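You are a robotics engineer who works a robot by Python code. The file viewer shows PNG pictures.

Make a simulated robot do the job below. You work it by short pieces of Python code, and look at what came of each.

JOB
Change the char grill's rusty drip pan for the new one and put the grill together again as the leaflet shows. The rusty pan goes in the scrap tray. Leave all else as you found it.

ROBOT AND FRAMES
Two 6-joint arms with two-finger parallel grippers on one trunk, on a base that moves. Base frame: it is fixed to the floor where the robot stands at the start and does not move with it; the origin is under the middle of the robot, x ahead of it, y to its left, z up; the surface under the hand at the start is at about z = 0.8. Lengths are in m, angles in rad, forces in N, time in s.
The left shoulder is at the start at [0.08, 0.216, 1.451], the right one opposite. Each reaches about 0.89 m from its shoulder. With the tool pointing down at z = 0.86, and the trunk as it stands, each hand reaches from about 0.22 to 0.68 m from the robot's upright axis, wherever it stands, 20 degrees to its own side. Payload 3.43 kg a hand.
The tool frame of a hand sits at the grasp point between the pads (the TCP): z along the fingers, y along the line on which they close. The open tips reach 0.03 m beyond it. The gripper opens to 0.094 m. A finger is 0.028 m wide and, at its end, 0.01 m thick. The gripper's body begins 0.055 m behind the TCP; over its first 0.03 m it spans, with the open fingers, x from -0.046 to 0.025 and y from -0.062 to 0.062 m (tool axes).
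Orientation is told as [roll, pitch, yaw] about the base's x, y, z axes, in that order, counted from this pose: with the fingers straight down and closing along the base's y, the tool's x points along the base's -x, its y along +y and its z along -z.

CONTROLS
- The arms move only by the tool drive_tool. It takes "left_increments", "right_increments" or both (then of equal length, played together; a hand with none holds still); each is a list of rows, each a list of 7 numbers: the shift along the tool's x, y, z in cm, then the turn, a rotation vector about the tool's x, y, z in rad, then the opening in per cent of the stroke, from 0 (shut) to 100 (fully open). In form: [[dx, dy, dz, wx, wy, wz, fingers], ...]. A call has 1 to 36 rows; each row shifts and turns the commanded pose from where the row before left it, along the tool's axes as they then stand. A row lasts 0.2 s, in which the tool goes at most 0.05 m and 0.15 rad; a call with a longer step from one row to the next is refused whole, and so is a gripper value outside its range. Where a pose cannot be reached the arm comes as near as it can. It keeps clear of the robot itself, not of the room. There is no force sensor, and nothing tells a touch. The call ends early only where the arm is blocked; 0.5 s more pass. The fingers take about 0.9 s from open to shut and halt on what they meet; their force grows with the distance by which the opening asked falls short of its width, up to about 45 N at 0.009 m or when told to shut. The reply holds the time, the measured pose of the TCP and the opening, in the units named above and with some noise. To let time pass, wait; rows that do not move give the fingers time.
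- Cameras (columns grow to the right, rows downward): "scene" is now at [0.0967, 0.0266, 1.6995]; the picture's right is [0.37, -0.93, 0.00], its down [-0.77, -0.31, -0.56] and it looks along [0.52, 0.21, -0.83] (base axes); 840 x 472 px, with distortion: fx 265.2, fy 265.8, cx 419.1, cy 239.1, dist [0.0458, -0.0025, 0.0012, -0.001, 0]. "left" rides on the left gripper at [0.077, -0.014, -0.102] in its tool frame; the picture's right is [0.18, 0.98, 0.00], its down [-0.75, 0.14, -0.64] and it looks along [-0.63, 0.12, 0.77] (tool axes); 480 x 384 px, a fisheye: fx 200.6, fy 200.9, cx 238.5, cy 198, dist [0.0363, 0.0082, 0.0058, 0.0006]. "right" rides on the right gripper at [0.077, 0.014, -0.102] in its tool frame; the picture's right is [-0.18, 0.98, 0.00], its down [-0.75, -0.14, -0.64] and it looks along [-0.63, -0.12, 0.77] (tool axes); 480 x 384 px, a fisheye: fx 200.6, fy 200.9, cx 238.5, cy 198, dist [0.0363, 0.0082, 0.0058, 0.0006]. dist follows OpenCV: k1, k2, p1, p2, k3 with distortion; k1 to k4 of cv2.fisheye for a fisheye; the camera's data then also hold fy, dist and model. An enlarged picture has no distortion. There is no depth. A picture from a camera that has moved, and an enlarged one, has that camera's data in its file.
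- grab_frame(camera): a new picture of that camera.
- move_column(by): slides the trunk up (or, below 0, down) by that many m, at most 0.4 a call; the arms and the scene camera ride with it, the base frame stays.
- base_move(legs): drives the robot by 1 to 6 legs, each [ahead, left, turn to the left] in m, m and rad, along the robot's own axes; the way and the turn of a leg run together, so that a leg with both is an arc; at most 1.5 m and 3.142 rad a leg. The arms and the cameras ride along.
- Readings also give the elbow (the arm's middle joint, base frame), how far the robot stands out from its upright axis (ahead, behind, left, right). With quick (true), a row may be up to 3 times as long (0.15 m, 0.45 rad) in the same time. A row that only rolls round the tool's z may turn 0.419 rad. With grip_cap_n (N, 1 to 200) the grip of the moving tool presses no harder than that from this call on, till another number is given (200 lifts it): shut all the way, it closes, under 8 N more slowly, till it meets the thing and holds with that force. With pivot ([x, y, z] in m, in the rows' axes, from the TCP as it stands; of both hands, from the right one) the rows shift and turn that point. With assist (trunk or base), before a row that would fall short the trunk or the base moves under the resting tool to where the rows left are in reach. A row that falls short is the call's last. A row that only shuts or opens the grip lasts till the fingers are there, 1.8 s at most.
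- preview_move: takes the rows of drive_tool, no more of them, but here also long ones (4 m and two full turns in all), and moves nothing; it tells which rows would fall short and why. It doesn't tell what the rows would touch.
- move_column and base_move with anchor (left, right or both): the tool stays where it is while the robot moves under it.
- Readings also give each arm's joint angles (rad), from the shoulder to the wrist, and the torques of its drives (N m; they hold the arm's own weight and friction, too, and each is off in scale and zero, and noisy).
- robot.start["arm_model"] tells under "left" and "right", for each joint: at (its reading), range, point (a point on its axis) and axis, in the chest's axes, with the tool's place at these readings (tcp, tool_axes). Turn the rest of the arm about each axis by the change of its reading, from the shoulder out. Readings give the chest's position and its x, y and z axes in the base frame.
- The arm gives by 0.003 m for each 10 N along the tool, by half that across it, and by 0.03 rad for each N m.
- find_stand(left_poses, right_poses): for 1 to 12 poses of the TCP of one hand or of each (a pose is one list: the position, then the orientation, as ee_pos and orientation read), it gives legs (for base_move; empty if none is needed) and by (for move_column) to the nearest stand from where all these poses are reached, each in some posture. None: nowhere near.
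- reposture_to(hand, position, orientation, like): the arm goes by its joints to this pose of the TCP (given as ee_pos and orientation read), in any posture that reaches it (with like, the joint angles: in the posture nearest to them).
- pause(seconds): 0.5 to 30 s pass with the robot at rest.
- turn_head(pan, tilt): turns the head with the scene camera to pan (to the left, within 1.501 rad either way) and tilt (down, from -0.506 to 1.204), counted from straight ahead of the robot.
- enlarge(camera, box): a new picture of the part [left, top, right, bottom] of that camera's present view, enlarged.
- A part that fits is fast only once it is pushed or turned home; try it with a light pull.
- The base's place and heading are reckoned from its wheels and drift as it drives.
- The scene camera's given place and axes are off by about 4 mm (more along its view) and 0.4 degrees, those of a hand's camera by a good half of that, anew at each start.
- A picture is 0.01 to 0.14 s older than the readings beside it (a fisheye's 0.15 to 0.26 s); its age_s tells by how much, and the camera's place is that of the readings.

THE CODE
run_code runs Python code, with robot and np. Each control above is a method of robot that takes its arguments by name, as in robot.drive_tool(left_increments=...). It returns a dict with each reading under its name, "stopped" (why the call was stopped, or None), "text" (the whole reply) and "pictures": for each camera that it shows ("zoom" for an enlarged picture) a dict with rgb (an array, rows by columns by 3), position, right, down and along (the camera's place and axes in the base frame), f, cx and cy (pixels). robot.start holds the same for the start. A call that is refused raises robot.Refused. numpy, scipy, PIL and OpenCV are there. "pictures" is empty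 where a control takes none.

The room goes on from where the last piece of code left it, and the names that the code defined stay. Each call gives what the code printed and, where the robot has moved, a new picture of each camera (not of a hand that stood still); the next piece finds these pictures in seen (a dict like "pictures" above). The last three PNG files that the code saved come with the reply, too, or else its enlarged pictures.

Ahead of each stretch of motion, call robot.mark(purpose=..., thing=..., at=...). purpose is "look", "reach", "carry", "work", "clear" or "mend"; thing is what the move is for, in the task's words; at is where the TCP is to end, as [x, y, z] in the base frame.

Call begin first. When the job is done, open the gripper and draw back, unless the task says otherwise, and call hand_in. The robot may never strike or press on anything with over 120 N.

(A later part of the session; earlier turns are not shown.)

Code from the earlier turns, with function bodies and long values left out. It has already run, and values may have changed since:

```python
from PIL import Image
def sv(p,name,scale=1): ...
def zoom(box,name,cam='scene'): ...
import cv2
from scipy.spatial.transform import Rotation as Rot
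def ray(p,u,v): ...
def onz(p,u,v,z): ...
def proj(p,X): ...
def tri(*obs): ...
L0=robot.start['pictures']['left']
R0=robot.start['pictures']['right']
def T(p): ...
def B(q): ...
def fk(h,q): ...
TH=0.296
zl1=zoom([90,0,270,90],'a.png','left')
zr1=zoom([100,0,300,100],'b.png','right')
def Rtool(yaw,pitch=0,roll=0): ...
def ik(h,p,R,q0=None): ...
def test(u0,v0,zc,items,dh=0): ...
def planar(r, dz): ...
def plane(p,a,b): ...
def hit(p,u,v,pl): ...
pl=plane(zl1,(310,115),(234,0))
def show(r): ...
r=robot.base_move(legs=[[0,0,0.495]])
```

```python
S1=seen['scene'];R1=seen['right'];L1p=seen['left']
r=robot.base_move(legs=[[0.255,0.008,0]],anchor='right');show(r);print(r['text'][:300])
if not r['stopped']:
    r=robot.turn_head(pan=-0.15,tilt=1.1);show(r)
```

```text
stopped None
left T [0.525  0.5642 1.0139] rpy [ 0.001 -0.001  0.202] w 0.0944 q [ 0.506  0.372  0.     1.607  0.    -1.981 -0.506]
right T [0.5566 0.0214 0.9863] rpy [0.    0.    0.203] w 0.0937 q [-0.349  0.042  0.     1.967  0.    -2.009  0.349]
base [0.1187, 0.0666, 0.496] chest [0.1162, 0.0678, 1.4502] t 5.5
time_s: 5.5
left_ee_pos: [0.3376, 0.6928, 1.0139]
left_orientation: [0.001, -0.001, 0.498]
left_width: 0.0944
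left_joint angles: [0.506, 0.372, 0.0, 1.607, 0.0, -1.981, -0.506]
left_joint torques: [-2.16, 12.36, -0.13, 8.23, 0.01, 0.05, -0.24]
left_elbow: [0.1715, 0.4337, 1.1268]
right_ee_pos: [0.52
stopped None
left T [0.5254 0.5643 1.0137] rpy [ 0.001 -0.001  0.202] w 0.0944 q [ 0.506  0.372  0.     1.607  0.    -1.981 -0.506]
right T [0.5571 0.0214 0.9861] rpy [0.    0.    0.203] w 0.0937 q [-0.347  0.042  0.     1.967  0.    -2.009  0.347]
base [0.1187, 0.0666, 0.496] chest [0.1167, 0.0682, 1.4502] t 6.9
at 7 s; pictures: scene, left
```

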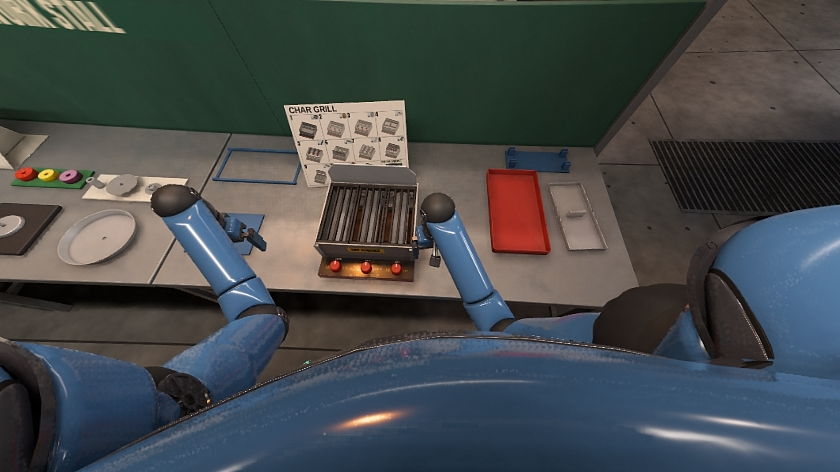

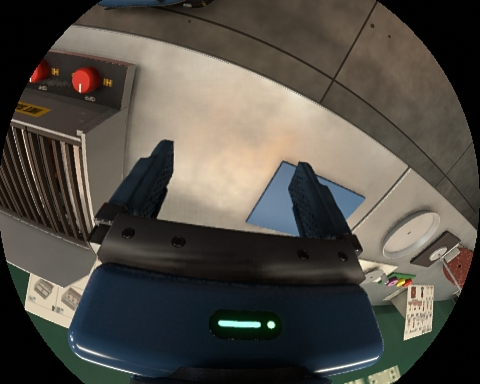

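```python
S2=seen['scene']
z2a=zoom([308,160,428,286],'a.png')
z2b=zoom([315,175,425,240],'b.png')
z2c=zoom([295,135,415,190],'c.png')
z2d=robot.enlarge(camera='scene',box=[312,215,424,280])['pictures']['zoom']
z2e=robot.enlarge(camera='scene',box=[480,160,620,260])['pictures']['zoom']
```

```text
at 7 s; pictures: a.png, b.png, c.png
```

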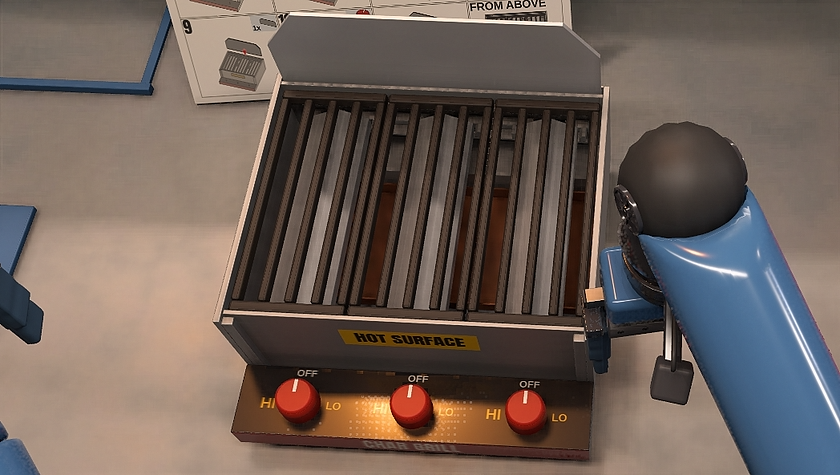

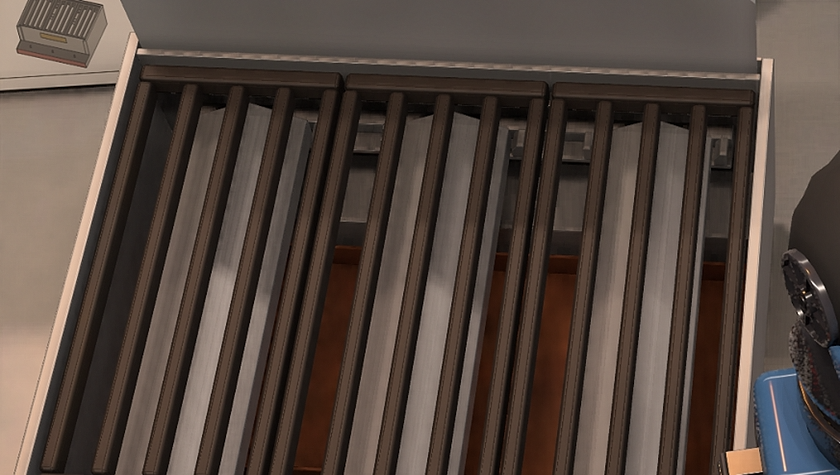

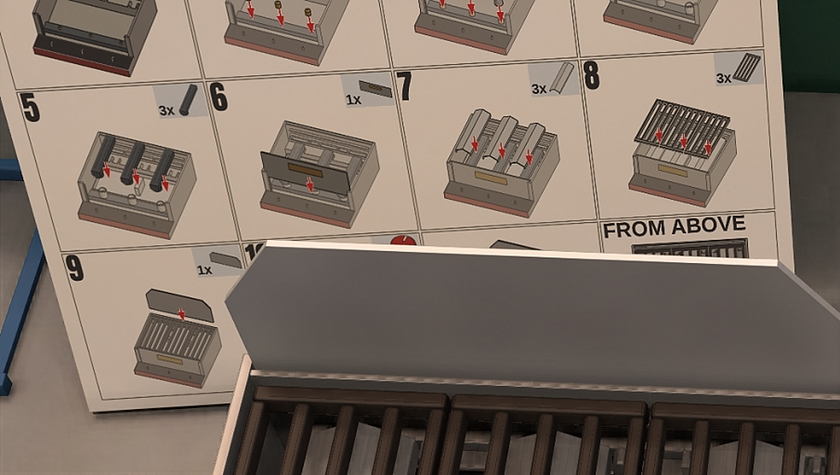

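```python
robot.mark(purpose='reach',thing='char grill grates',at=B((0.675,0.05,1.025)).tolist())
r=robot.move_column(by=0.04);show(r)
r=robot.base_move(legs=[[0.12,0.006,0]]);show(r);print(r['text'][:200])
```

```text
stopped None
left T [0.5288 0.566  1.0543] rpy [ 0.001 -0.001  0.202] w 0.0944 q [ 0.506  0.377  0.     1.611  0.    -1.988 -0.506]
right T [0.5571 0.0228 1.0256] rpy [0.    0.002 0.203] w 0.0937 q [-0.349  0.045  0.     1.972  0.    -2.019  0.349]
base [0.1187, 0.0666, 0.496] chest [0.1187, 0.0692, 1.4873] t 8.0
stopped None
left T [0.6382 0.5938 1.0546] rpy [ 0.001 -0.003  0.202] w 0.0944 q [ 0.506  0.375  0.     1.613  0.    -1.988 -0.506]
right T [0.6688 0.0506 1.0274] rpy [ 0.    -0.001  0.203] w 0.0937 q [-0.349  0.045  0.     1.974  0.    -2.019  0.349]
base [0.2189, 0.1287, 0.498] chest [0.2159, 0.1271, 1.4876] t 9.9
time_s: 9.9
left_ee_pos: [0.4372, 0.7541, 1.0546]
left_orientation: [0.001, -0.003, 0.498]
left_width: 0.0944
left_joint angles: [0.506, 0.375, 0.0, 1.613, 0.0, -1.988, -0.506]
left_joint torques: [-2
at 10 s; pictures: scene, right, left
```

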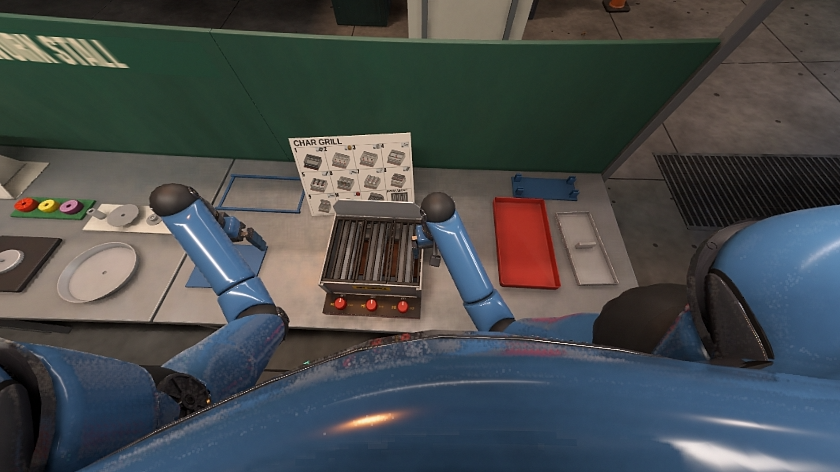

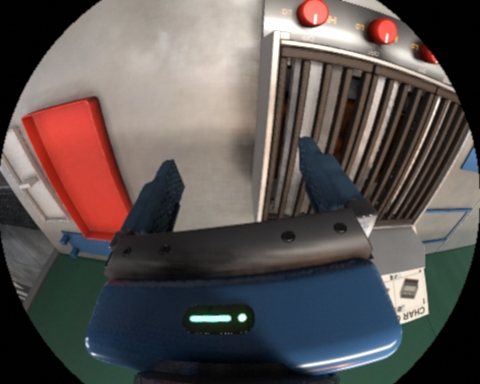

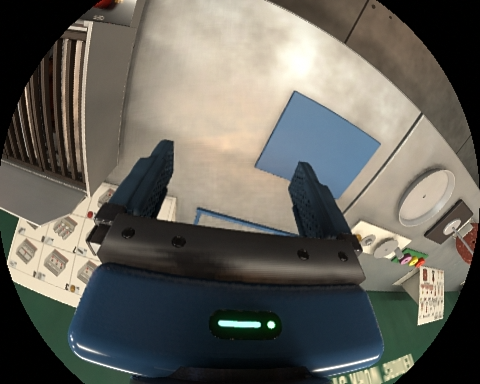

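```python
s3=zoom([312,205,432,300],'a.png')
r3=zoom([250,20,400,170],'b.png','right')
r3b=zoom([240,110,390,260],'c.png','right')
r3c=robot.enlarge(camera='right',box=[340,30,480,240])['pictures']['zoom']
l3=robot.enlarge(camera='left',box=[0,0,150,230])['pictures']['zoom']
g=robot.grab_frame(camera='right');show(g);print(g['chest axes'])
for p in(s3,r3,r3b):print({a:b for a,b in p.items() if a!='rgb'},p['rgb'].shape)
```

```text
stopped None
Traceback (most recent call last):
  File "code16", line 6, in <module>
    g=robot.grab_frame(camera='right');show(g);print(g['chest axes'])
                                       ~~~~^^^
  File "code11", line 5, in show
    o=r[h+'_orientation'];print(h,'T',T(r[h+'_ee_pos']),'rpy',np.round([o[0],o[1],o[2]-TH],3),'w',r[h+'_width'],'q',np.array(r[h+'_joint angles']))
      ~^^^^^^^^^^^^^^^^^^
KeyError: 'left_orientation'
at 10 s; pictures: a.png, b.png, c.png
```

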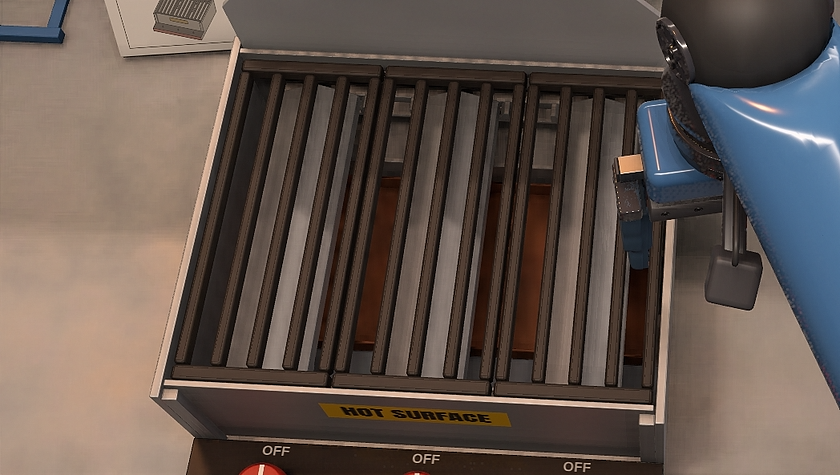

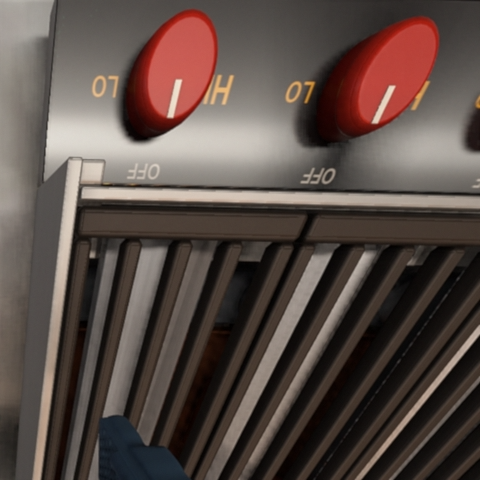

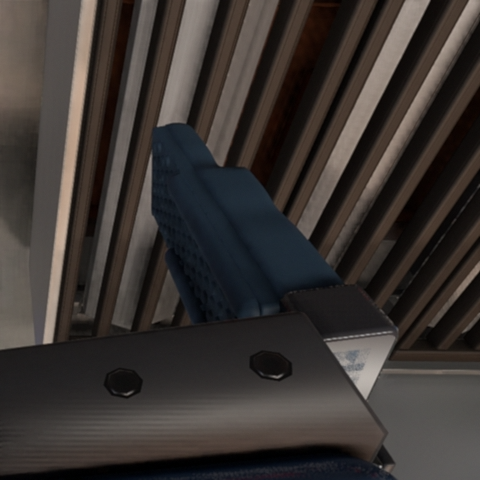

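```python
from PIL import ImageDraw
def projN(p,X):
    X=X-np.array(p['position']); c=np.stack([X@p['right'],X@p['down'],X@p['along']],-1)
    fy=p.get('fy',p['f']); m=p.get('model')
    if m=='fisheye':
        r=np.hypot(c[...,0],c[...,1])+1e-12; th=np.arctan2(r,c[...,2]); k=p['dist']
        rd=th*(1+k[0]*th**2+k[1]*th**4+k[2]*th**6+k[3]*th**8); x,y=c[...,0]/r*rd,c[...,1]/r*rd
    else:
        zz=np.where(c[...,2]>1e-3,c[...,2],1e-3)
        x,y=c[...,0]/zz,c[...,1]/zz
        if m=='radial':
            k1,k2,p1,p2,k3=p['dist']; r2=x*x+y*y; g=1+k1*r2+k2*r2**2+k3*r2**3
            x,y=x*g+2*p1*x*y+p2*(r2+2*x*x),y*g+p1*(r2+2*y*y)+2*p2*x*y
    return np.stack([p['cx']+p['f']*x,p['cy']+fy*y],-1)
def BN(Q):
    c,s=np.cos(TH),np.sin(TH); return np.stack([Q[...,0]*c-Q[...,1]*s,Q[...,0]*s+Q[...,1]*c,Q[...,2]],-1)
def ortho(ps,z,u0,u1,v0,v1,res=0.0005,grid=0.02,gain=1.0):
    if isinstance(ps,dict): ps=[ps]
    U,V=np.meshgrid(np.arange(u1,u0,-res),np.arange(v1,v0,-res),indexing='ij')
    X=BN(np.stack([U,V,np.full_like(U,z)],-1)); out=np.zeros(U.shape+(3,),np.uint8)
    for p in ps[::-1]:
        m=projN(p,X).astype(np.float32); H,W=p['rgb'].shape[:2]
        ok=(m[...,0]>=0)&(m[...,0]<W-1)&(m[...,1]>=0)&(m[...,1]<H-1)
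        im=cv2.remap(np.ascontiguousarray(p['rgb']),m[...,0],m[...,1],cv2.INTER_CUBIC); out[ok]=im[ok]
    if gain!=1: out=(255*(out/255.)**(1/gain)).astype(np.uint8)
    im=Image.fromarray(out)
    if grid:
        d=ImageDraw.Draw(im,'RGBA')
        for u in np.arange(np.ceil(u0/grid)*grid,u1,grid):
            y=(u1-u)/res; d.line([(0,y),(im.width,y)],fill=(0,255,255,70)); d.text((2,y-10),f'{u:.3f}',fill=(255,255,0,255))
        for v in np.arange(np.ceil(v0/grid)*grid,v1,grid):
            x=(v1-v)/res; d.line([(x,0),(x,im.height)],fill=(0,255,255,70)); d.text((x+1,2),f'{v:.2f}',fill=(255,255,0,255))
    return im
ortho(s3,0.928,0.55,0.87,0.04,0.41,0.0004,gain=1.4).save('a.png')
ortho([r3,r3b,r3c],0.928,0.55,0.87,0.04,0.41,0.0004,gain=1.4).save('b.png')
ortho([l3],0.928,0.55,0.87,0.04,0.41,0.0004,gain=1.4).save('c.png')
for p in(s3,r3,r3b,seen['right']):print({a:b for a,b in p.items() if a!='rgb'},p['rgb'].shape)
```

```text
{'position': array([0.3016, 0.1633, 1.729 ]), 'right': array([ 0.3433, -0.9392, -0.0003]), 'down': array([-0.8357, -0.3053, -0.4565]), 'along': array([ 0.4287,  0.157 , -0.8897]), 'f': 1330.3, 'cx': 653.8, 'cy': 170.5, 'age_s': 0.039} (475, 840, 3)
{'position': array([0.5514, 0.2203, 1.13  ]), 'right': array([-0.3094,  0.9509,  0.0018]), 'down': array([0.7295, 0.2362, 0.6419]), 'along': array([ 0.6101,  0.1999, -0.7667]), 'f': 347.8, 'cx': -10.5, 'cy': 528.6, 'age_s': 0.215} (480, 480, 3)
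{'position': array([0.5514, 0.2203, 1.13  ]), 'right': array([-0.3094,  0.9509,  0.0018]), 'down': array([0.7295, 0.2362, 0.6419]), 'along': array([ 0.6101,  0.1999, -0.7667]), 'f': 495.5, 'cx': -3.7, 'cy': 284.7, 'age_s': 0.215} (480, 480, 3)
{'position': array([0.5514, 0.2203, 1.13  ]), 'right': array([-0.3094,  0.9509,  0.0018]), 'down': array([0.7295, 0.2362, 0.6419]), 'along': array([ 0.6101,  0.1999, -0.7667]), 'f': 200.6, 'cx': 238.5, 'cy': 198.0, 'fy': 200.9, 'dist': array([0.0363, 0.0082, 0.0058, 0.0006]), 'model': 'fisheye', 'age_s': 0.215} (384, 480, 3)
at 10 s; pictures: a.png, b.png, c.png
```

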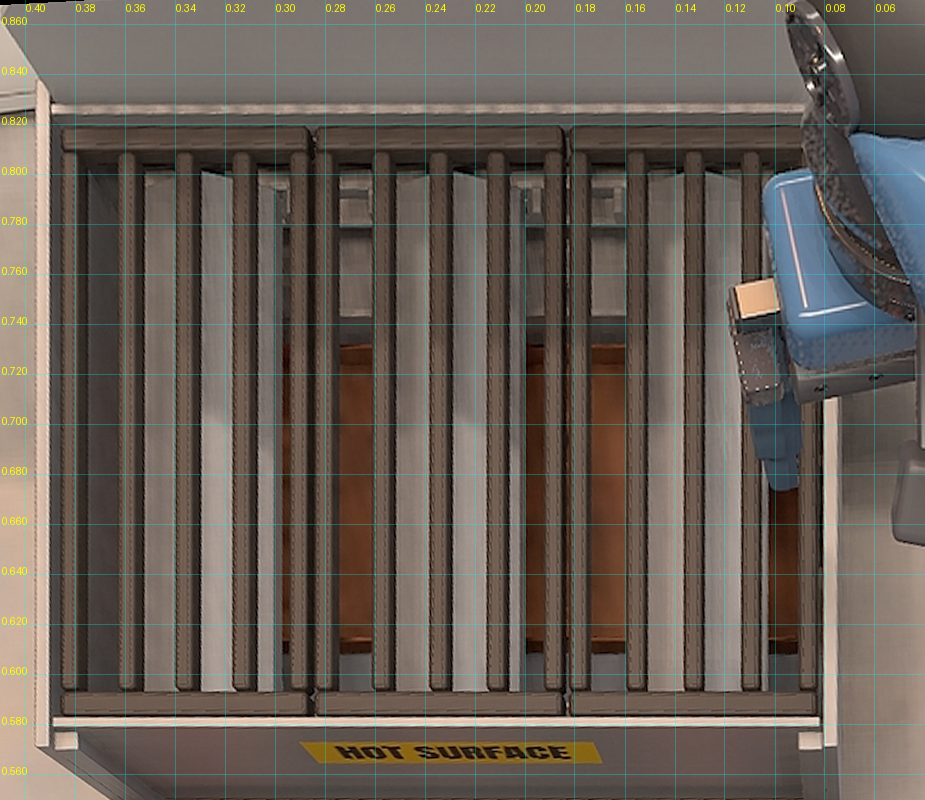

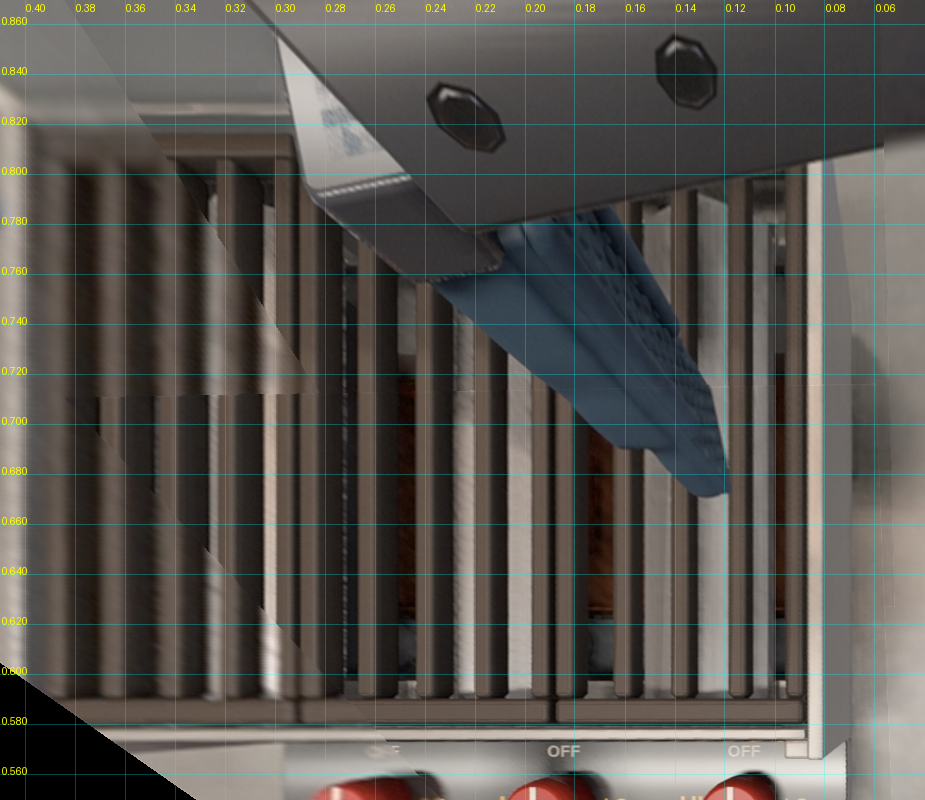

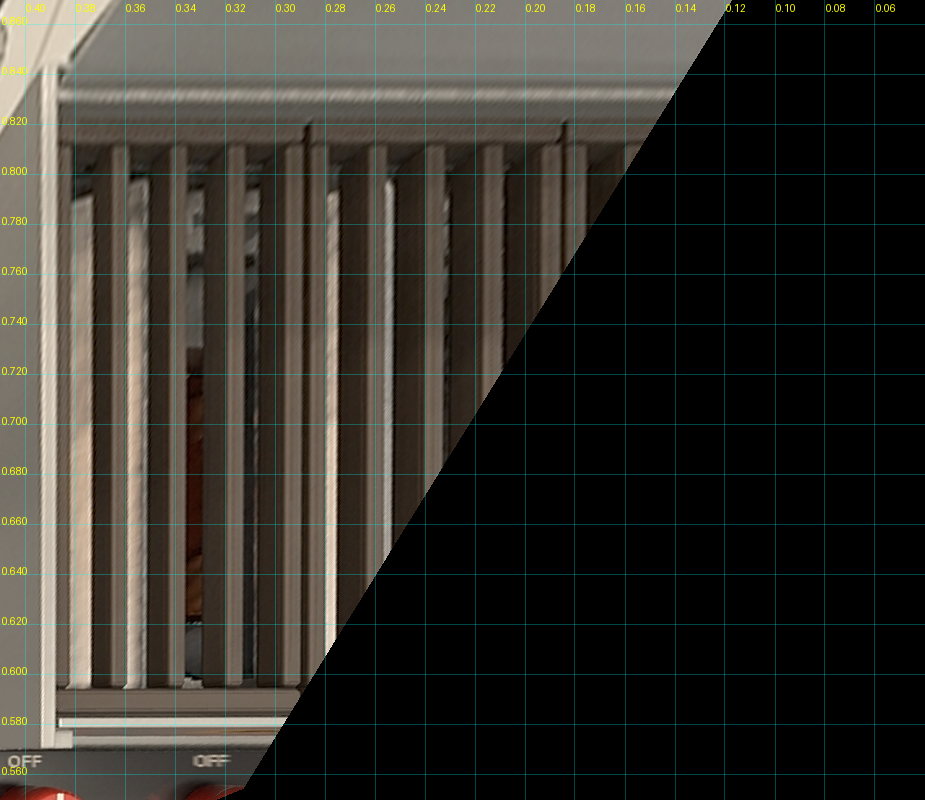

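```python
fr1=robot.enlarge(camera='right',box=[130,145,210,225])['pictures']['zoom']
fr2=robot.enlarge(camera='right',box=[280,125,360,205])['pictures']['zoom']
fl1=robot.enlarge(camera='left',box=[120,125,200,205])['pictures']['zoom']
fl2=robot.enlarge(camera='left',box=[270,145,350,225])['pictures']['zoom']
def gam(a,g=1.8): return (255*(a/255.)**(1/g)).astype(np.uint8)
sv(gam(np.hstack([fr1['rgb'],fr2['rgb']])),'a.png');sv(gam(np.hstack([fl1['rgb'],fl2['rgb']])),'b.png')
# nominal mounts from the start readings
def toolR(o): return Rot.from_euler('xyz',o).as_matrix()@np.diag([-1.,1,-1])
for h,p in(('right',R0),('left',L0)):
    Rt=toolR(robot.start[h+'_orientation']);t=np.array(robot.start[h+'_ee_pos'])
    print(h,Rt.T@(p['position']-t),'\n',Rt.T@np.array([p['right'],p['down'],p['along']]).T)
for h,p in(('right',seen['right']),('left',seen['left'])):
    Rt=toolR(r[h+'_orientation']);t=np.array(r[h+'_ee_pos'])
    print(h,Rt.T@(p['position']-t),'\n',Rt.T@np.array([p['right'],p['down'],p['along']]).T)
```

```text
right [ 0.0753  0.0139 -0.1026] 
 [[-0.1848 -0.7526 -0.6321]
 [ 0.9828 -0.142  -0.1182]
 [-0.0008 -0.643   0.7659]]
left [ 0.0756 -0.014  -0.1037] 
 [[ 0.1853 -0.7527 -0.6318]
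 [ 0.9827  0.1422  0.1188]
 [ 0.0005 -0.6429  0.766 ]]
right [ 0.0755  0.0148 -0.1027] 
 [[-0.1834 -0.7542 -0.6306]
 [ 0.983  -0.1417 -0.1164]
 [-0.0016 -0.6411  0.7673]]
left [ 0.0755 -0.0142 -0.1025] 
 [[ 0.1852 -0.7543 -0.6299]
 [ 0.9827  0.1419  0.1188]
 [-0.0003 -0.641   0.7676]]
at 10 s; pictures: a.png, b.png
```

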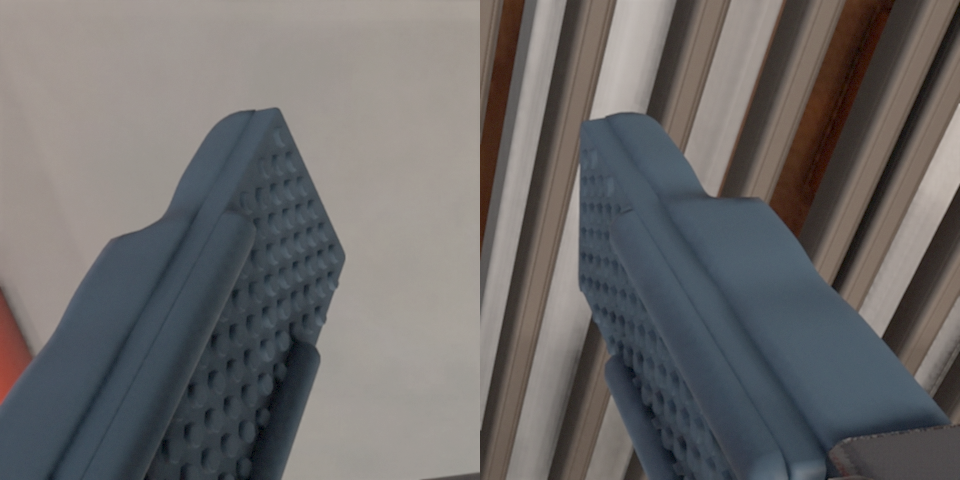

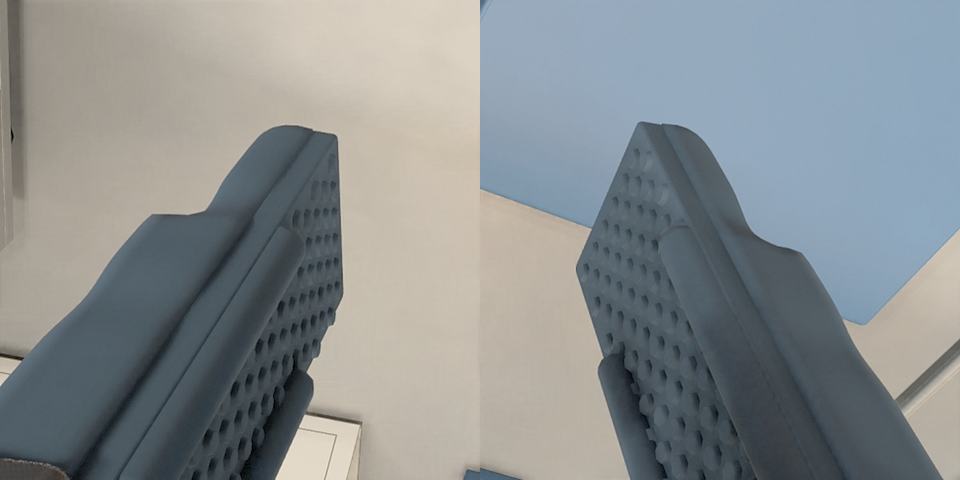

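```python
MR={'right':np.array([[-0.1848,-0.7533,-0.6312],[0.9828,-0.1418,-0.1185],[0,-0.6422,0.7665]]),'left':np.array([[0.1852,-0.7533,-0.6312],[0.9827,0.1420,0.1188],[0,-0.6422,0.7665]])}
for h in MR:
    U_,_,V_=np.linalg.svd(MR[h]);MR[h]=U_@V_
MP={'right':np.array([0.0754,0.0142,-0.1027]),'left':np.array([0.0755,-0.0141,-0.1029])}
def camdir(p,u,v):
    o,d=ray(p,u,v);return np.array([d@p['right'],d@p['down'],d@p['along']])
FO={'right':[(fr1,277,108,-1),(fr1,345,259,-1),(fr2,582-480,122,1),(fr2,579-480,286,1)],
    'left':[(fl1,338,134,-1),(fl1,343,295,-1),(fl2,640-480,121,1),(fl2,576-480,268,1)]}
for h in FO:
    w=0.094
    for p,u,v,s in FO[h]:
        d=MR[h]@camdir(p,u,v);o=MP[h]
        print(h,s,'on z=.03',o+d*(0.03-o[2])/d[2],'on y',o+d*(s*w/2-o[1])/d[1])
```

```text
right -1 on z=.03 [ 0.0136 -0.0485  0.03  ] on y [ 0.0151 -0.047   0.0268]
right -1 on z=.03 [-0.0138 -0.0486  0.03  ] on y [-0.0115 -0.047   0.0267]
right 1 on z=.03 [0.0137 0.0467 0.03  ] on y [0.013  0.047  0.0314]
right 1 on z=.03 [-0.0141  0.0466  0.03  ] on y [-0.0152  0.047   0.0317]
left -1 on z=.03 [ 0.0109 -0.0499  0.03  ] on y [ 0.0161 -0.047   0.0192]
left -1 on z=.03 [-0.0165 -0.0499  0.03  ] on y [-0.0091 -0.047   0.0192]
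left 1 on z=.03 [0.0113 0.0458 0.03  ] on y [0.01   0.047  0.0326]
left 1 on z=.03 [-0.0161  0.0459  0.03  ] on y [-0.0177  0.047   0.0324]
at 10 s; pictures: none, as the robot has not moved
```

```python
from scipy.spatial.transform import Slerp
def RT(yaw=0,pitch=0,roll=0):
    return Rot.from_euler('xyz',[roll,pitch,yaw+TH]).as_matrix()@np.diag([-1.,1,-1])
def meas(r,h): return np.array(r[h+'_ee_pos']),toolR(r[h+'_orientation'])
CMD={h:list(meas(r,h))+[100.] for h in('left','right')}
LAST=[r]
def W(u,v,z,yaw=0,pitch=0,roll=0,g=None,step=0.045,rnd=0.0,wait=0):
    return dict(p=B((u,v,z)),R=RT(yaw,pitch,roll),g=g,step=step,rnd=rnd,wait=wait)
def pct(w): return float(np.clip(w/0.094*100,0,100))
def plan(h,wps,start=None):
    p0,Ra,g0=start or CMD[h]
    # dense path with rounded corners, then sampled by a local step limit with easing at stops
    nodes=[dict(p=p0,R=Ra,g=g0,step=0.045,rnd=0,wait=0)]
    for w in wps:
        w=dict(w); w['g']=nodes[-1]['g'] if w['g'] is None else w['g']; nodes.append(w)
    def lerp(a,b,t):
        return (a[0]+(b[0]-a[0])*t,a[1]@Rot.from_rotvec(t*Rot.from_matrix(a[1].T@b[1]).as_rotvec()).as_matrix(),a[2]+(b[2]-a[2])*t)
    S=lambda n:(n['p'],n['R'],n['g'])
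    out=[];dense=[S(nodes[0])+(0.045,)];cur=S(nodes[0])
    def flush():
        nonlocal dense
        c=[0]
        for a,b in zip(dense[:-1],dense[1:]):
            c.append(c[-1]+max(np.linalg.norm(b[0]-a[0])/b[3],np.linalg.norm(Rot.from_matrix(a[1].T@b[1]).as_rotvec())/0.135,1e-6))
        c=np.array(c);L=c[-1]
        if L<1e-2: out.append(dense[-1][:3])
        else:
            n=int(np.ceil(L+1)) if L>1 else 1
            wt=np.ones(n)
            if n>2: wt[0]=wt[-1]=0.5
            for s in np.cumsum(wt)/wt.sum()*L:
                i=min(np.searchsorted(c,s-1e-9),len(c)-1);i=max(i,1)
                out.append(lerp(dense[i-1],dense[i],(s-c[i-1])/(c[i]-c[i-1])))
        dense=[dense[-1]]
    for i in range(1,len(nodes)):
        n=nodes[i]
        if n['rnd']>0 and i<len(nodes)-1:
            la=np.linalg.norm(n['p']-cur[0]);lb=np.linalg.norm(nodes[i+1]['p']-n['p'])
            a=lerp(S(n),cur,min(n['rnd']/max(la,1e-6),1.0));b=lerp(S(n),S(nodes[i+1]),min(n['rnd']/max(lb,1e-6),0.5 if nodes[i+1]['rnd']>0 else 0.9))
            for t in np.linspace(0,1,21)[1:]: dense.append(lerp(cur,a,t)+(n['step'],))
            for t in np.linspace(0,1,21)[1:]: dense.append(lerp(lerp(a,S(n),t),lerp(S(n),b,t),t)+(n['step']*(1-t)+nodes[i+1]['step']*t,))
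            cur=b
        else:
            for t in np.linspace(0,1,21)[1:]: dense.append(lerp(cur,S(n),t)+(n['step'],))
            cur=S(n);flush()
            for k in range(n['wait']): out.append(cur)
    rows=[];pp,RR=p0,Ra
    for p,R,g in out:
        rows.append([*(RR.T@(p-pp)*100),*Rot.from_matrix(RR.T@R).as_rotvec(),float(np.clip(g,0,100))]);pp,RR=p,R
    return [[round(float(x),5) for x in row] for row in rows],out
def err(r,h):
    p,R=meas(r,h);return T(p)-T(CMD[h][0]),T(Rot.from_matrix(R@CMD[h][1].T).as_rotvec())
def go(left=None,right=None,quiet=False,**kw):
    P={h:plan(h,w) for h,w in(('left',left),('right',right)) if w}
    n=max(len(v[0]) for v in P.values());args={}
    for h,(rows,out) in P.items(): args[h+'_increments']=rows+[[0,0,0,0,0,0,rows[-1][6]]]*(n-len(rows))
    assert n<=36,n
    r=robot.drive_tool(**args,**kw);LAST[0]=r
    for h,(rows,out) in P.items():
        CMD[h]=list(out[-1]);e=err(r,h)
        print(f"{h} n={n} at",T(r[h+'_ee_pos']),'err mm',np.round(e[0]*1e3,1),'mrad',np.round(e[1]*1e3,1),'w',r[h+'_width'],'chest',r['chest position'][2],'tq',r[h+'_joint torques'])
    if r['stopped'] or 'short' in r['text']: print('STOPPED',r['stopped'],r['text'][:600]);raise RuntimeError('stopped')
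    return r
def prev(left=None,right=None):
    for h,w in(('left',left),('right',right)):
        if w: 
            rows=plan(h,w)[0];print(h,len(rows),robot.preview_move(**{h+'_increments':rows})['text'])
def mark(p,t,q): robot.mark(purpose=p,thing=t,at=[round(float(x),4) for x in B(q)])
wp=[W(0.70,0.1375,0.975,g=pct(0.0584))]
prev(right=wp)
mark('reach','right grate',(0.70,0.1375,0.949))
r=go(right=wp);print(r['text'])
r4=zoom([150,40,330,220],'a.png','right');r4f=r['pictures']['right']
```

```text
right 4 every row is in reach
right n=4 at [0.7021 0.1379 0.9742] err mm [ 2.1  0.4 -0.8] mrad [-2. -2.  4.] w 0.0583 chest 1.4872 tq [0.97, 10.15, 0.0, 9.33, -0.03, -0.09, -0.18]
time_s: 11.2
left_ee_pos: [0.4389, 0.756, 1.0547]
left_orientation: [0.001, -0.001, 0.498]
left_width: 0.0944
left_joint angles: [0.506, 0.375, 0.0, 1.613, 0.0, -1.988, -0.506]
left_joint torques: [-2.09, 12.92, -0.2, 7.9, 0.05, 0.04, -0.25]
left_elbow: [0.275, 0.4966, 1.1625]
right_ee_pos: [0.6313, 0.3367, 0.9742]
right_orientation: [-0.002, -0.002, 0.3]
right_width: 0.0583
right_joint angles: [-0.487, 0.215, 0.0, 1.588, -0.003, -1.803, 0.684]
right_joint torques: [0.97, 10.15, 0.0, 9.33, -0.03, -0.09, -0.18]
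right_elbow: [0.4542, 0.0716, 1.1421]
right joints allow a turn about the tool's z of: [2.269, -3.665]
trunk travel left (down, up): [-0.819, 0.021]
robot x, y, heading: [0.2192, 0.1289, 0.498]
stands out: [0.546, 0.401, 0.506, 0.364]
chest position: [0.218, 0.1276, 1.4872]
chest axes: [[0.8781, 0.4786, 0.0001], [-0.4786, 0.8781, 0.0], [-0.0001, -0.0001, 1.0]]
head pan, tilt: [-0.148, 1.1]
Traceback (most recent call last):
  File "code20", line 73, in <module>
    r4=zoom([150,40,330,220],'a.png','right');r4f=r['pictures']['right']
                                                  ~~~~~~~~~~~~~^^^^^^^^^
KeyError: 'right'
at 11 s; pictures: scene, right, a.png
```

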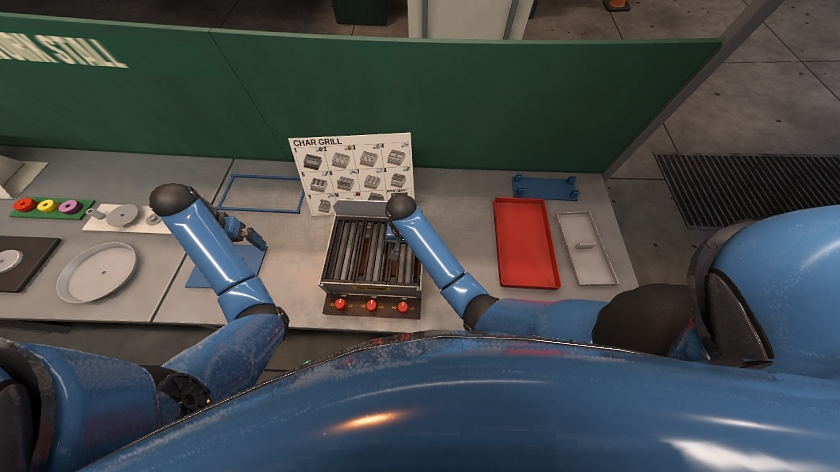

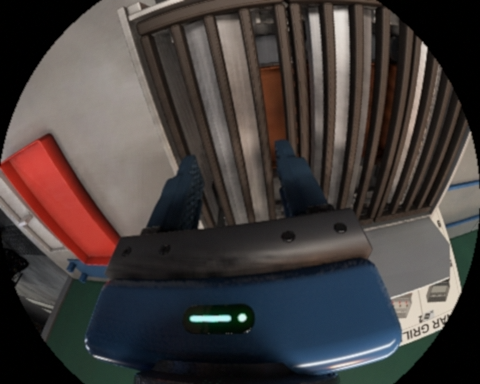

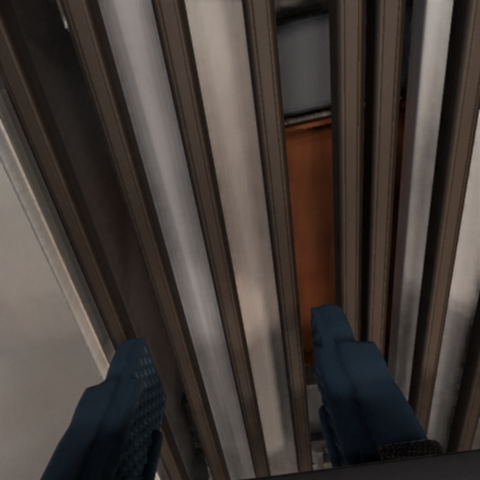

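```python
r4b=zoom([110,0,270,100],'a.png','right')
r4c=robot.enlarge(camera='right',box=[240,0,400,100])['pictures']['zoom']
r4d=robot.enlarge(camera='right',box=[300,120,460,250])['pictures']['zoom']
r4f=seen['right']
A=ortho([r4,r4b,r4c,r4d,r4f],0.928,0.555,0.70,0.06,0.26,0.0002,grid=0.01,gain=1.5);A.save('a.png')
A2=ortho([r3,r3b,r3c],0.928,0.555,0.70,0.06,0.26,0.0002,grid=0.01,gain=1.5);A2.save('b.png')
def handpose(p,h):
    Rc=np.array([p['right'],p['down'],p['along']]).T;Rt=Rc@MR[h].T;return p['position']-Rt@MP[h],Rt
for p in(r3,r4,r4b,r4c,r4d,r4f):
    t,Rt=handpose(p,'right');print(T(t),T(Rot.from_matrix(Rt@RT().T).as_rotvec()),T(p['position']))
```

```text
[0.6684 0.0514 1.0273] [0.0017 0.0002 0.2044] [0.5917 0.0499 1.13  ]
[0.7001 0.1395 0.972 ] [-0.0017 -0.0014  0.0057] [0.6245 0.1534 1.0746]
[0.7001 0.1395 0.972 ] [-0.0017 -0.0014  0.0057] [0.6245 0.1534 1.0746]
[0.7001 0.1395 0.972 ] [-0.0017 -0.0014  0.0057] [0.6245 0.1534 1.0746]
[0.7001 0.1395 0.972 ] [-0.0017 -0.0014  0.0057] [0.6245 0.1534 1.0746]
[0.7001 0.1395 0.972 ] [-0.0017 -0.0014  0.0057] [0.6245 0.1534 1.0746]
at 11 s; pictures: a.png, b.png
```

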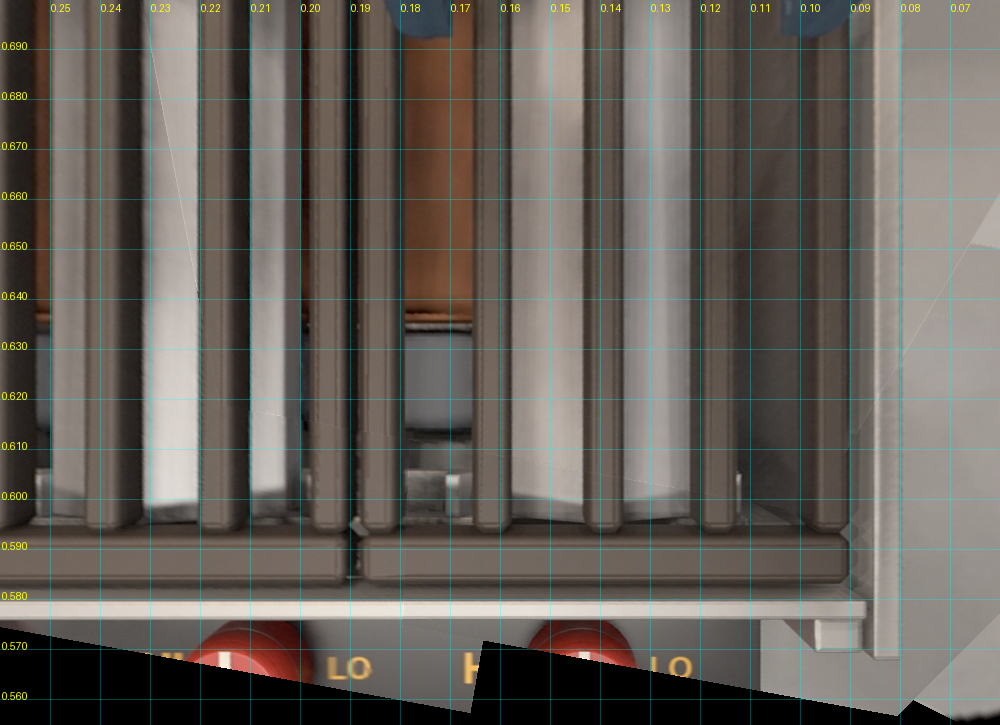

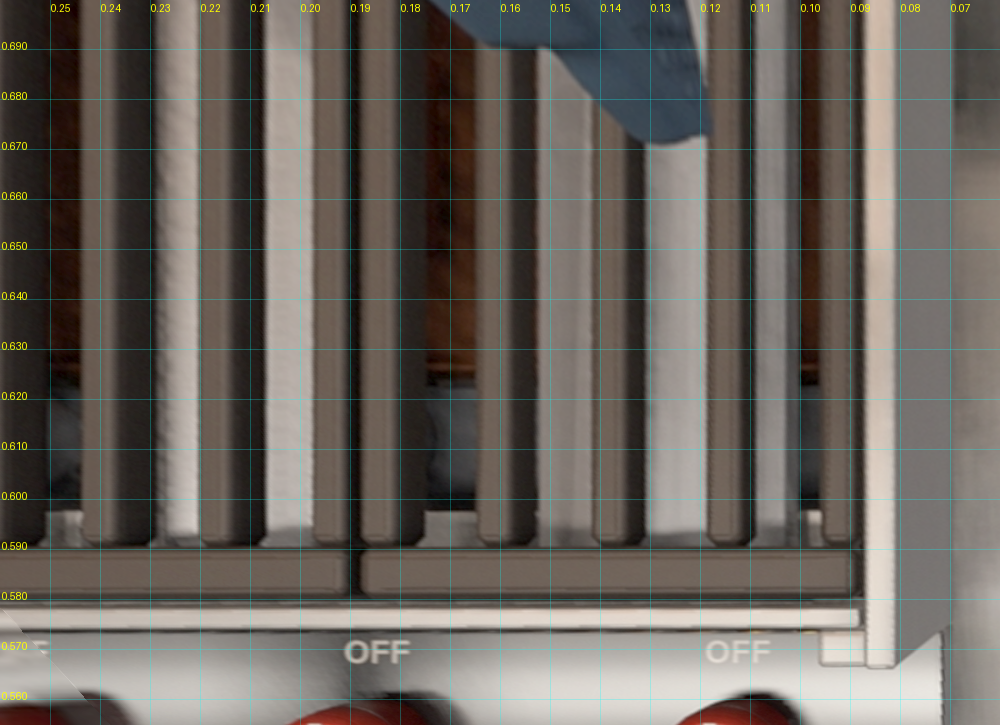

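```python
def now(h):
    p=robot.grab_frame(camera=h)['pictures'][h];t,Rt=handpose(p,h)
    print('  settled',h,T(t),'err mm',np.round((T(t)-T(CMD[h][0]))*1e3,1),'mrad',np.round(T(Rot.from_matrix(Rt@CMD[h][1].T).as_rotvec())*1e3,1))
    return p,t,Rt
p,t,Rt=now('right');CMD['right'][0]=t;CMD['right'][1]=Rt
GR={}
GR['R']=dict(u=0.701,v=0.1402,z=0.9465,yaw=0.002)
g=GR['R']
r=go(right=[W(g['u'],g['v'],g['z'],g['yaw'],step=0.012)]);now('right')
r5=zoom([170,110,330,230],'a.png','right')
```

```text
settled right [0.7001 0.1395 0.972 ] err mm [ 0.1  2.  -3. ] mrad [-1.7 -1.4  5.7]
right n=4 at [0.7035 0.1387 0.9478] err mm [ 2.5 -1.5  1.3] mrad [-1.  5. -8.] w 0.0583 chest 1.4872 tq [0.59, 10.18, -0.1, 9.67, -0.14, -0.06, -0.08]
  settled right [0.7012 0.1397 0.9468] err mm [ 0.2 -0.5  0.3] mrad [-1.   6.1 -4.1]
at 12 s; pictures: scene, right, a.png
```

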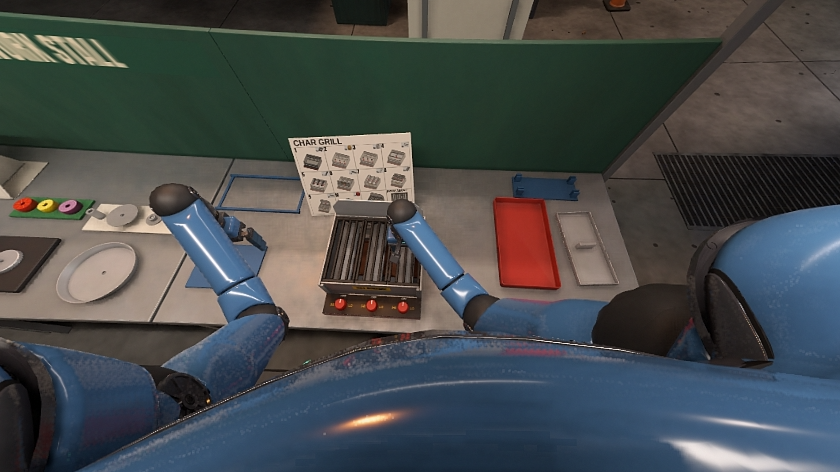

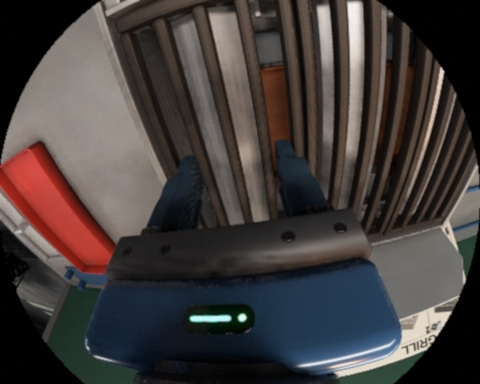

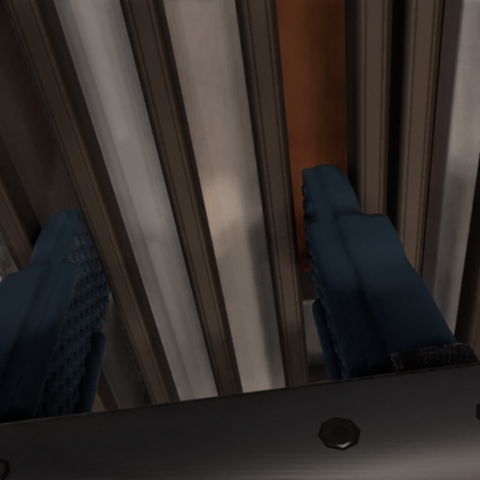

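```python
def prof(ps,z,u0,u1,v0,v1,res=0.0001):
    im=np.array(ortho(ps,z,u0,u1,v0,v1,res,grid=0)).astype(float)
    return np.arange(v1,v0,-res)[:im.shape[1]],im.mean(0)
import matplotlib; matplotlib.use('Agg'); import matplotlib.pyplot as plt
r5b=robot.enlarge(camera='right',box=[140,20,320,150])['pictures']['zoom']
fig,ax=plt.subplots(4,1,figsize=(14,10))
for a,(n,ps) in zip(ax,(('scene',[s3]),('B',[r3,r3b]),('A',[r4]),('C',[r5b]))):
    v,c=prof(ps,0.926,0.645,0.665,0.075,0.21);a.plot(v,c);a.set_title(n);a.set_xticks(np.arange(0.075,0.21,0.005));a.grid();a.tick_params(labelsize=7)
plt.tight_layout();plt.savefig('a.png',dpi=80);plt.close()
ortho([s3],0.926,0.55,0.85,0.06,0.41,0.0004,gain=1.4)
rt=zoom([0,120,130,290],'b.png','right')
st=zoom([485,190,575,300],'c.png')
```

```text
Traceback (most recent call last):
  File "code23", line 4, in <module>
    import matplotlib; matplotlib.use('Agg'); import matplotlib.pyplot as plt
    ^^^^^^^^^^^^^^^^^
ModuleNotFoundError: No module named 'matplotlib'
at 12 s; pictures: none, as the robot has not moved
```

```python
r5b=robot.enlarge(camera='right',box=[140,20,320,150])['pictures']['zoom']
ims=[np.array(ortho(ps,0.926,0.645,0.665,0.075,0.21,0.000125,grid=0.01,gain=1.6))[:155,:1075] for ps in([s3],[r3,r3b],[r4],[r5b])]
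sv(np.vstack(ims),'a.png')
rt=zoom([0,120,130,290],'b.png','right')
st=zoom([485,190,575,300],'c.png')
```

```text
at 12 s; pictures: a.png, b.png, c.png
```

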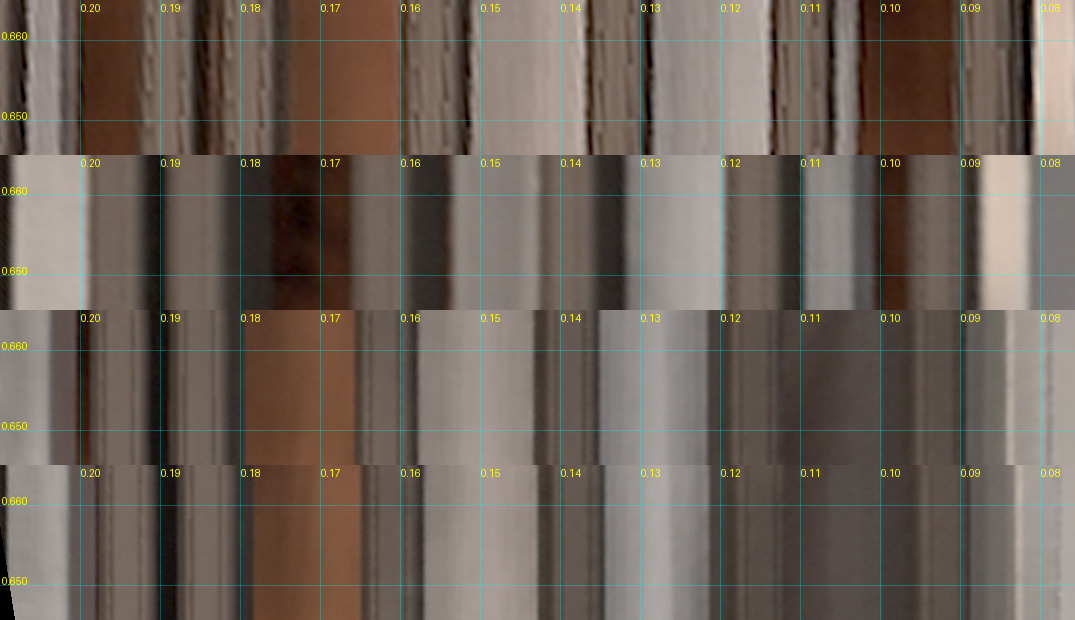

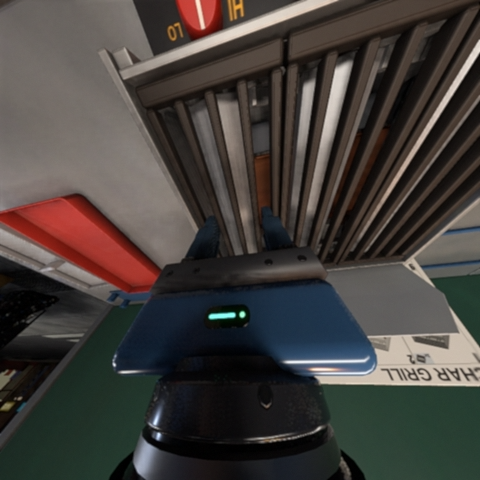

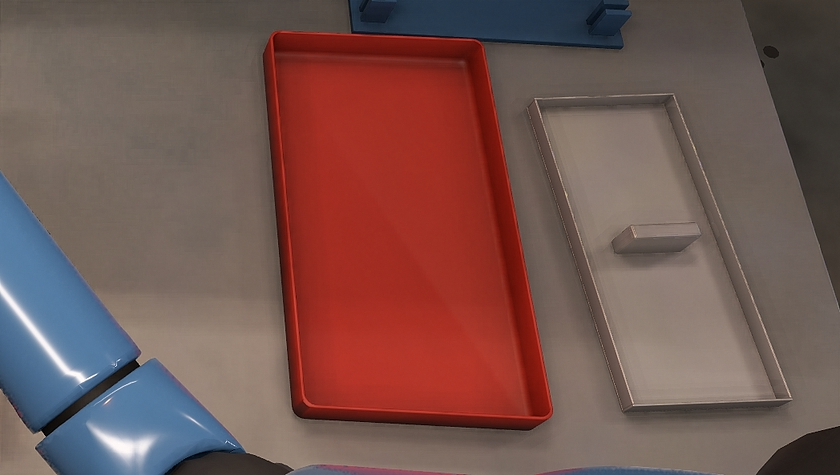

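```python
PIC={'C':seen['right'],'A':r4f}
g=GR['R']
r=go(right=[W(g['u'],g['v'],g['z'],g['yaw'],g=pct(0.040))]);p,t,Rt=now('right');g['meas']=(t,Rt)
mark('carry','right grate',(0.85,-0.05,0.821))
r=go(right=[W(g['u'],g['v'],0.985,g['yaw'],step=0.012)]);p,t,Rt=now('right')
s=zoom([350,215,430,300],'a.png')
```

```text
right n=1 at [0.7036 0.1387 0.9474] err mm [ 2.6 -1.5  0.9] mrad [-3.  7. -9.] w 0.0534 chest 1.4872 tq [0.32, 10.54, 0.4, 9.6, -0.03, 0.0, -0.14]
  settled right [0.7014 0.1397 0.9464] err mm [ 0.4 -0.5 -0.1] mrad [-1.8  6.4 -4.2]
right n=5 at [0.7022 0.1391 0.9868] err mm [ 1.2 -1.1  1.8] mrad [-3.  7. -9.] w 0.0534 chest 1.4876 tq [0.55, 13.31, 0.51, 13.01, -0.14, -0.05, -0.15]
  settled right [0.7017 0.1391 0.9861] err mm [ 0.7 -1.1  1.1] mrad [-1.6  7.  -5.7]
at 15 s; pictures: scene, right, a.png
```

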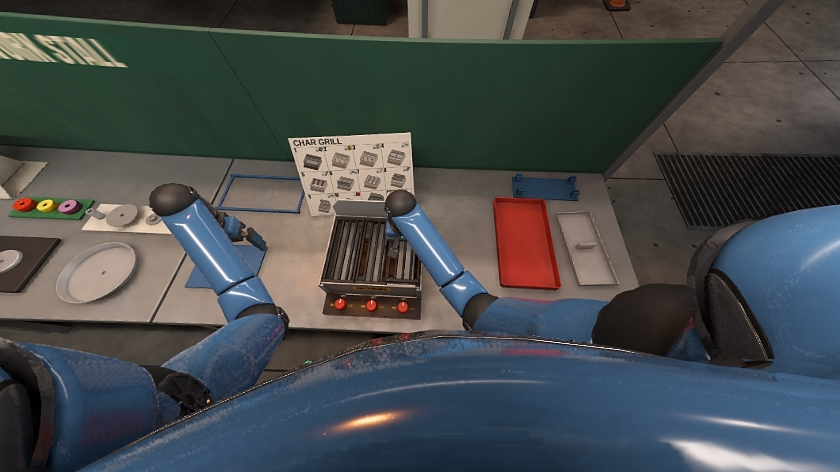

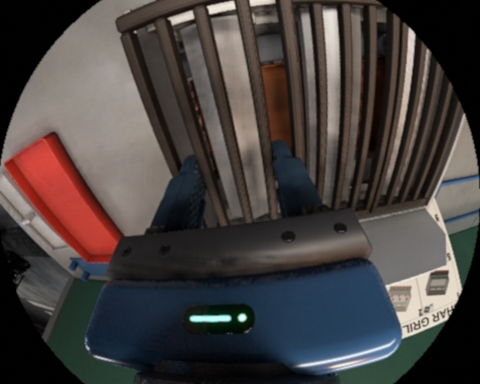

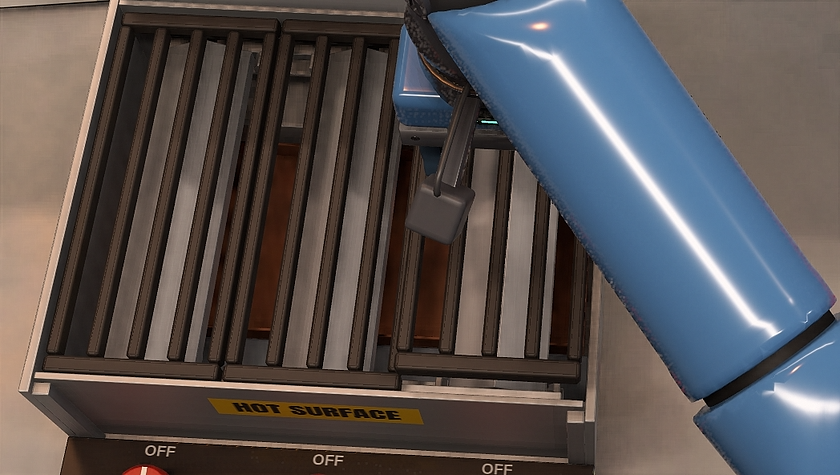

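```python
PIC['liftR']=seen['right']
SETG=(0.85,-0.05)
wp=[W(0.70,-0.03,0.985,g['yaw'],rnd=0.05),W(*SETG,0.90,g['yaw'],rnd=0.03),W(*SETG,0.85,g['yaw'],step=0.025)]
prev(right=wp)
r=go(right=wp);p,t,Rt=now('right');PIC['hov1']=p
s=zoom([425,180,505,260],'a.png')
h1=zoom([0,20,240,230],'b.png','right')
```

```text
right 11 every row is in reach
right n=11 at [ 0.8493 -0.0519  0.8502] err mm [-0.7 -1.9  0.2] mrad [ 2.  3. -4.] w 0.0534 chest 1.4876 tq [0.17, 16.74, 0.14, 11.51, -0.16, -0.2, -0.05]
  settled right [ 0.85   -0.0518  0.8503] err mm [-0.  -1.8  0.3] mrad [ 0.6  4.7 -4.1]
at 18 s; pictures: scene, right, a.png, b.png
```

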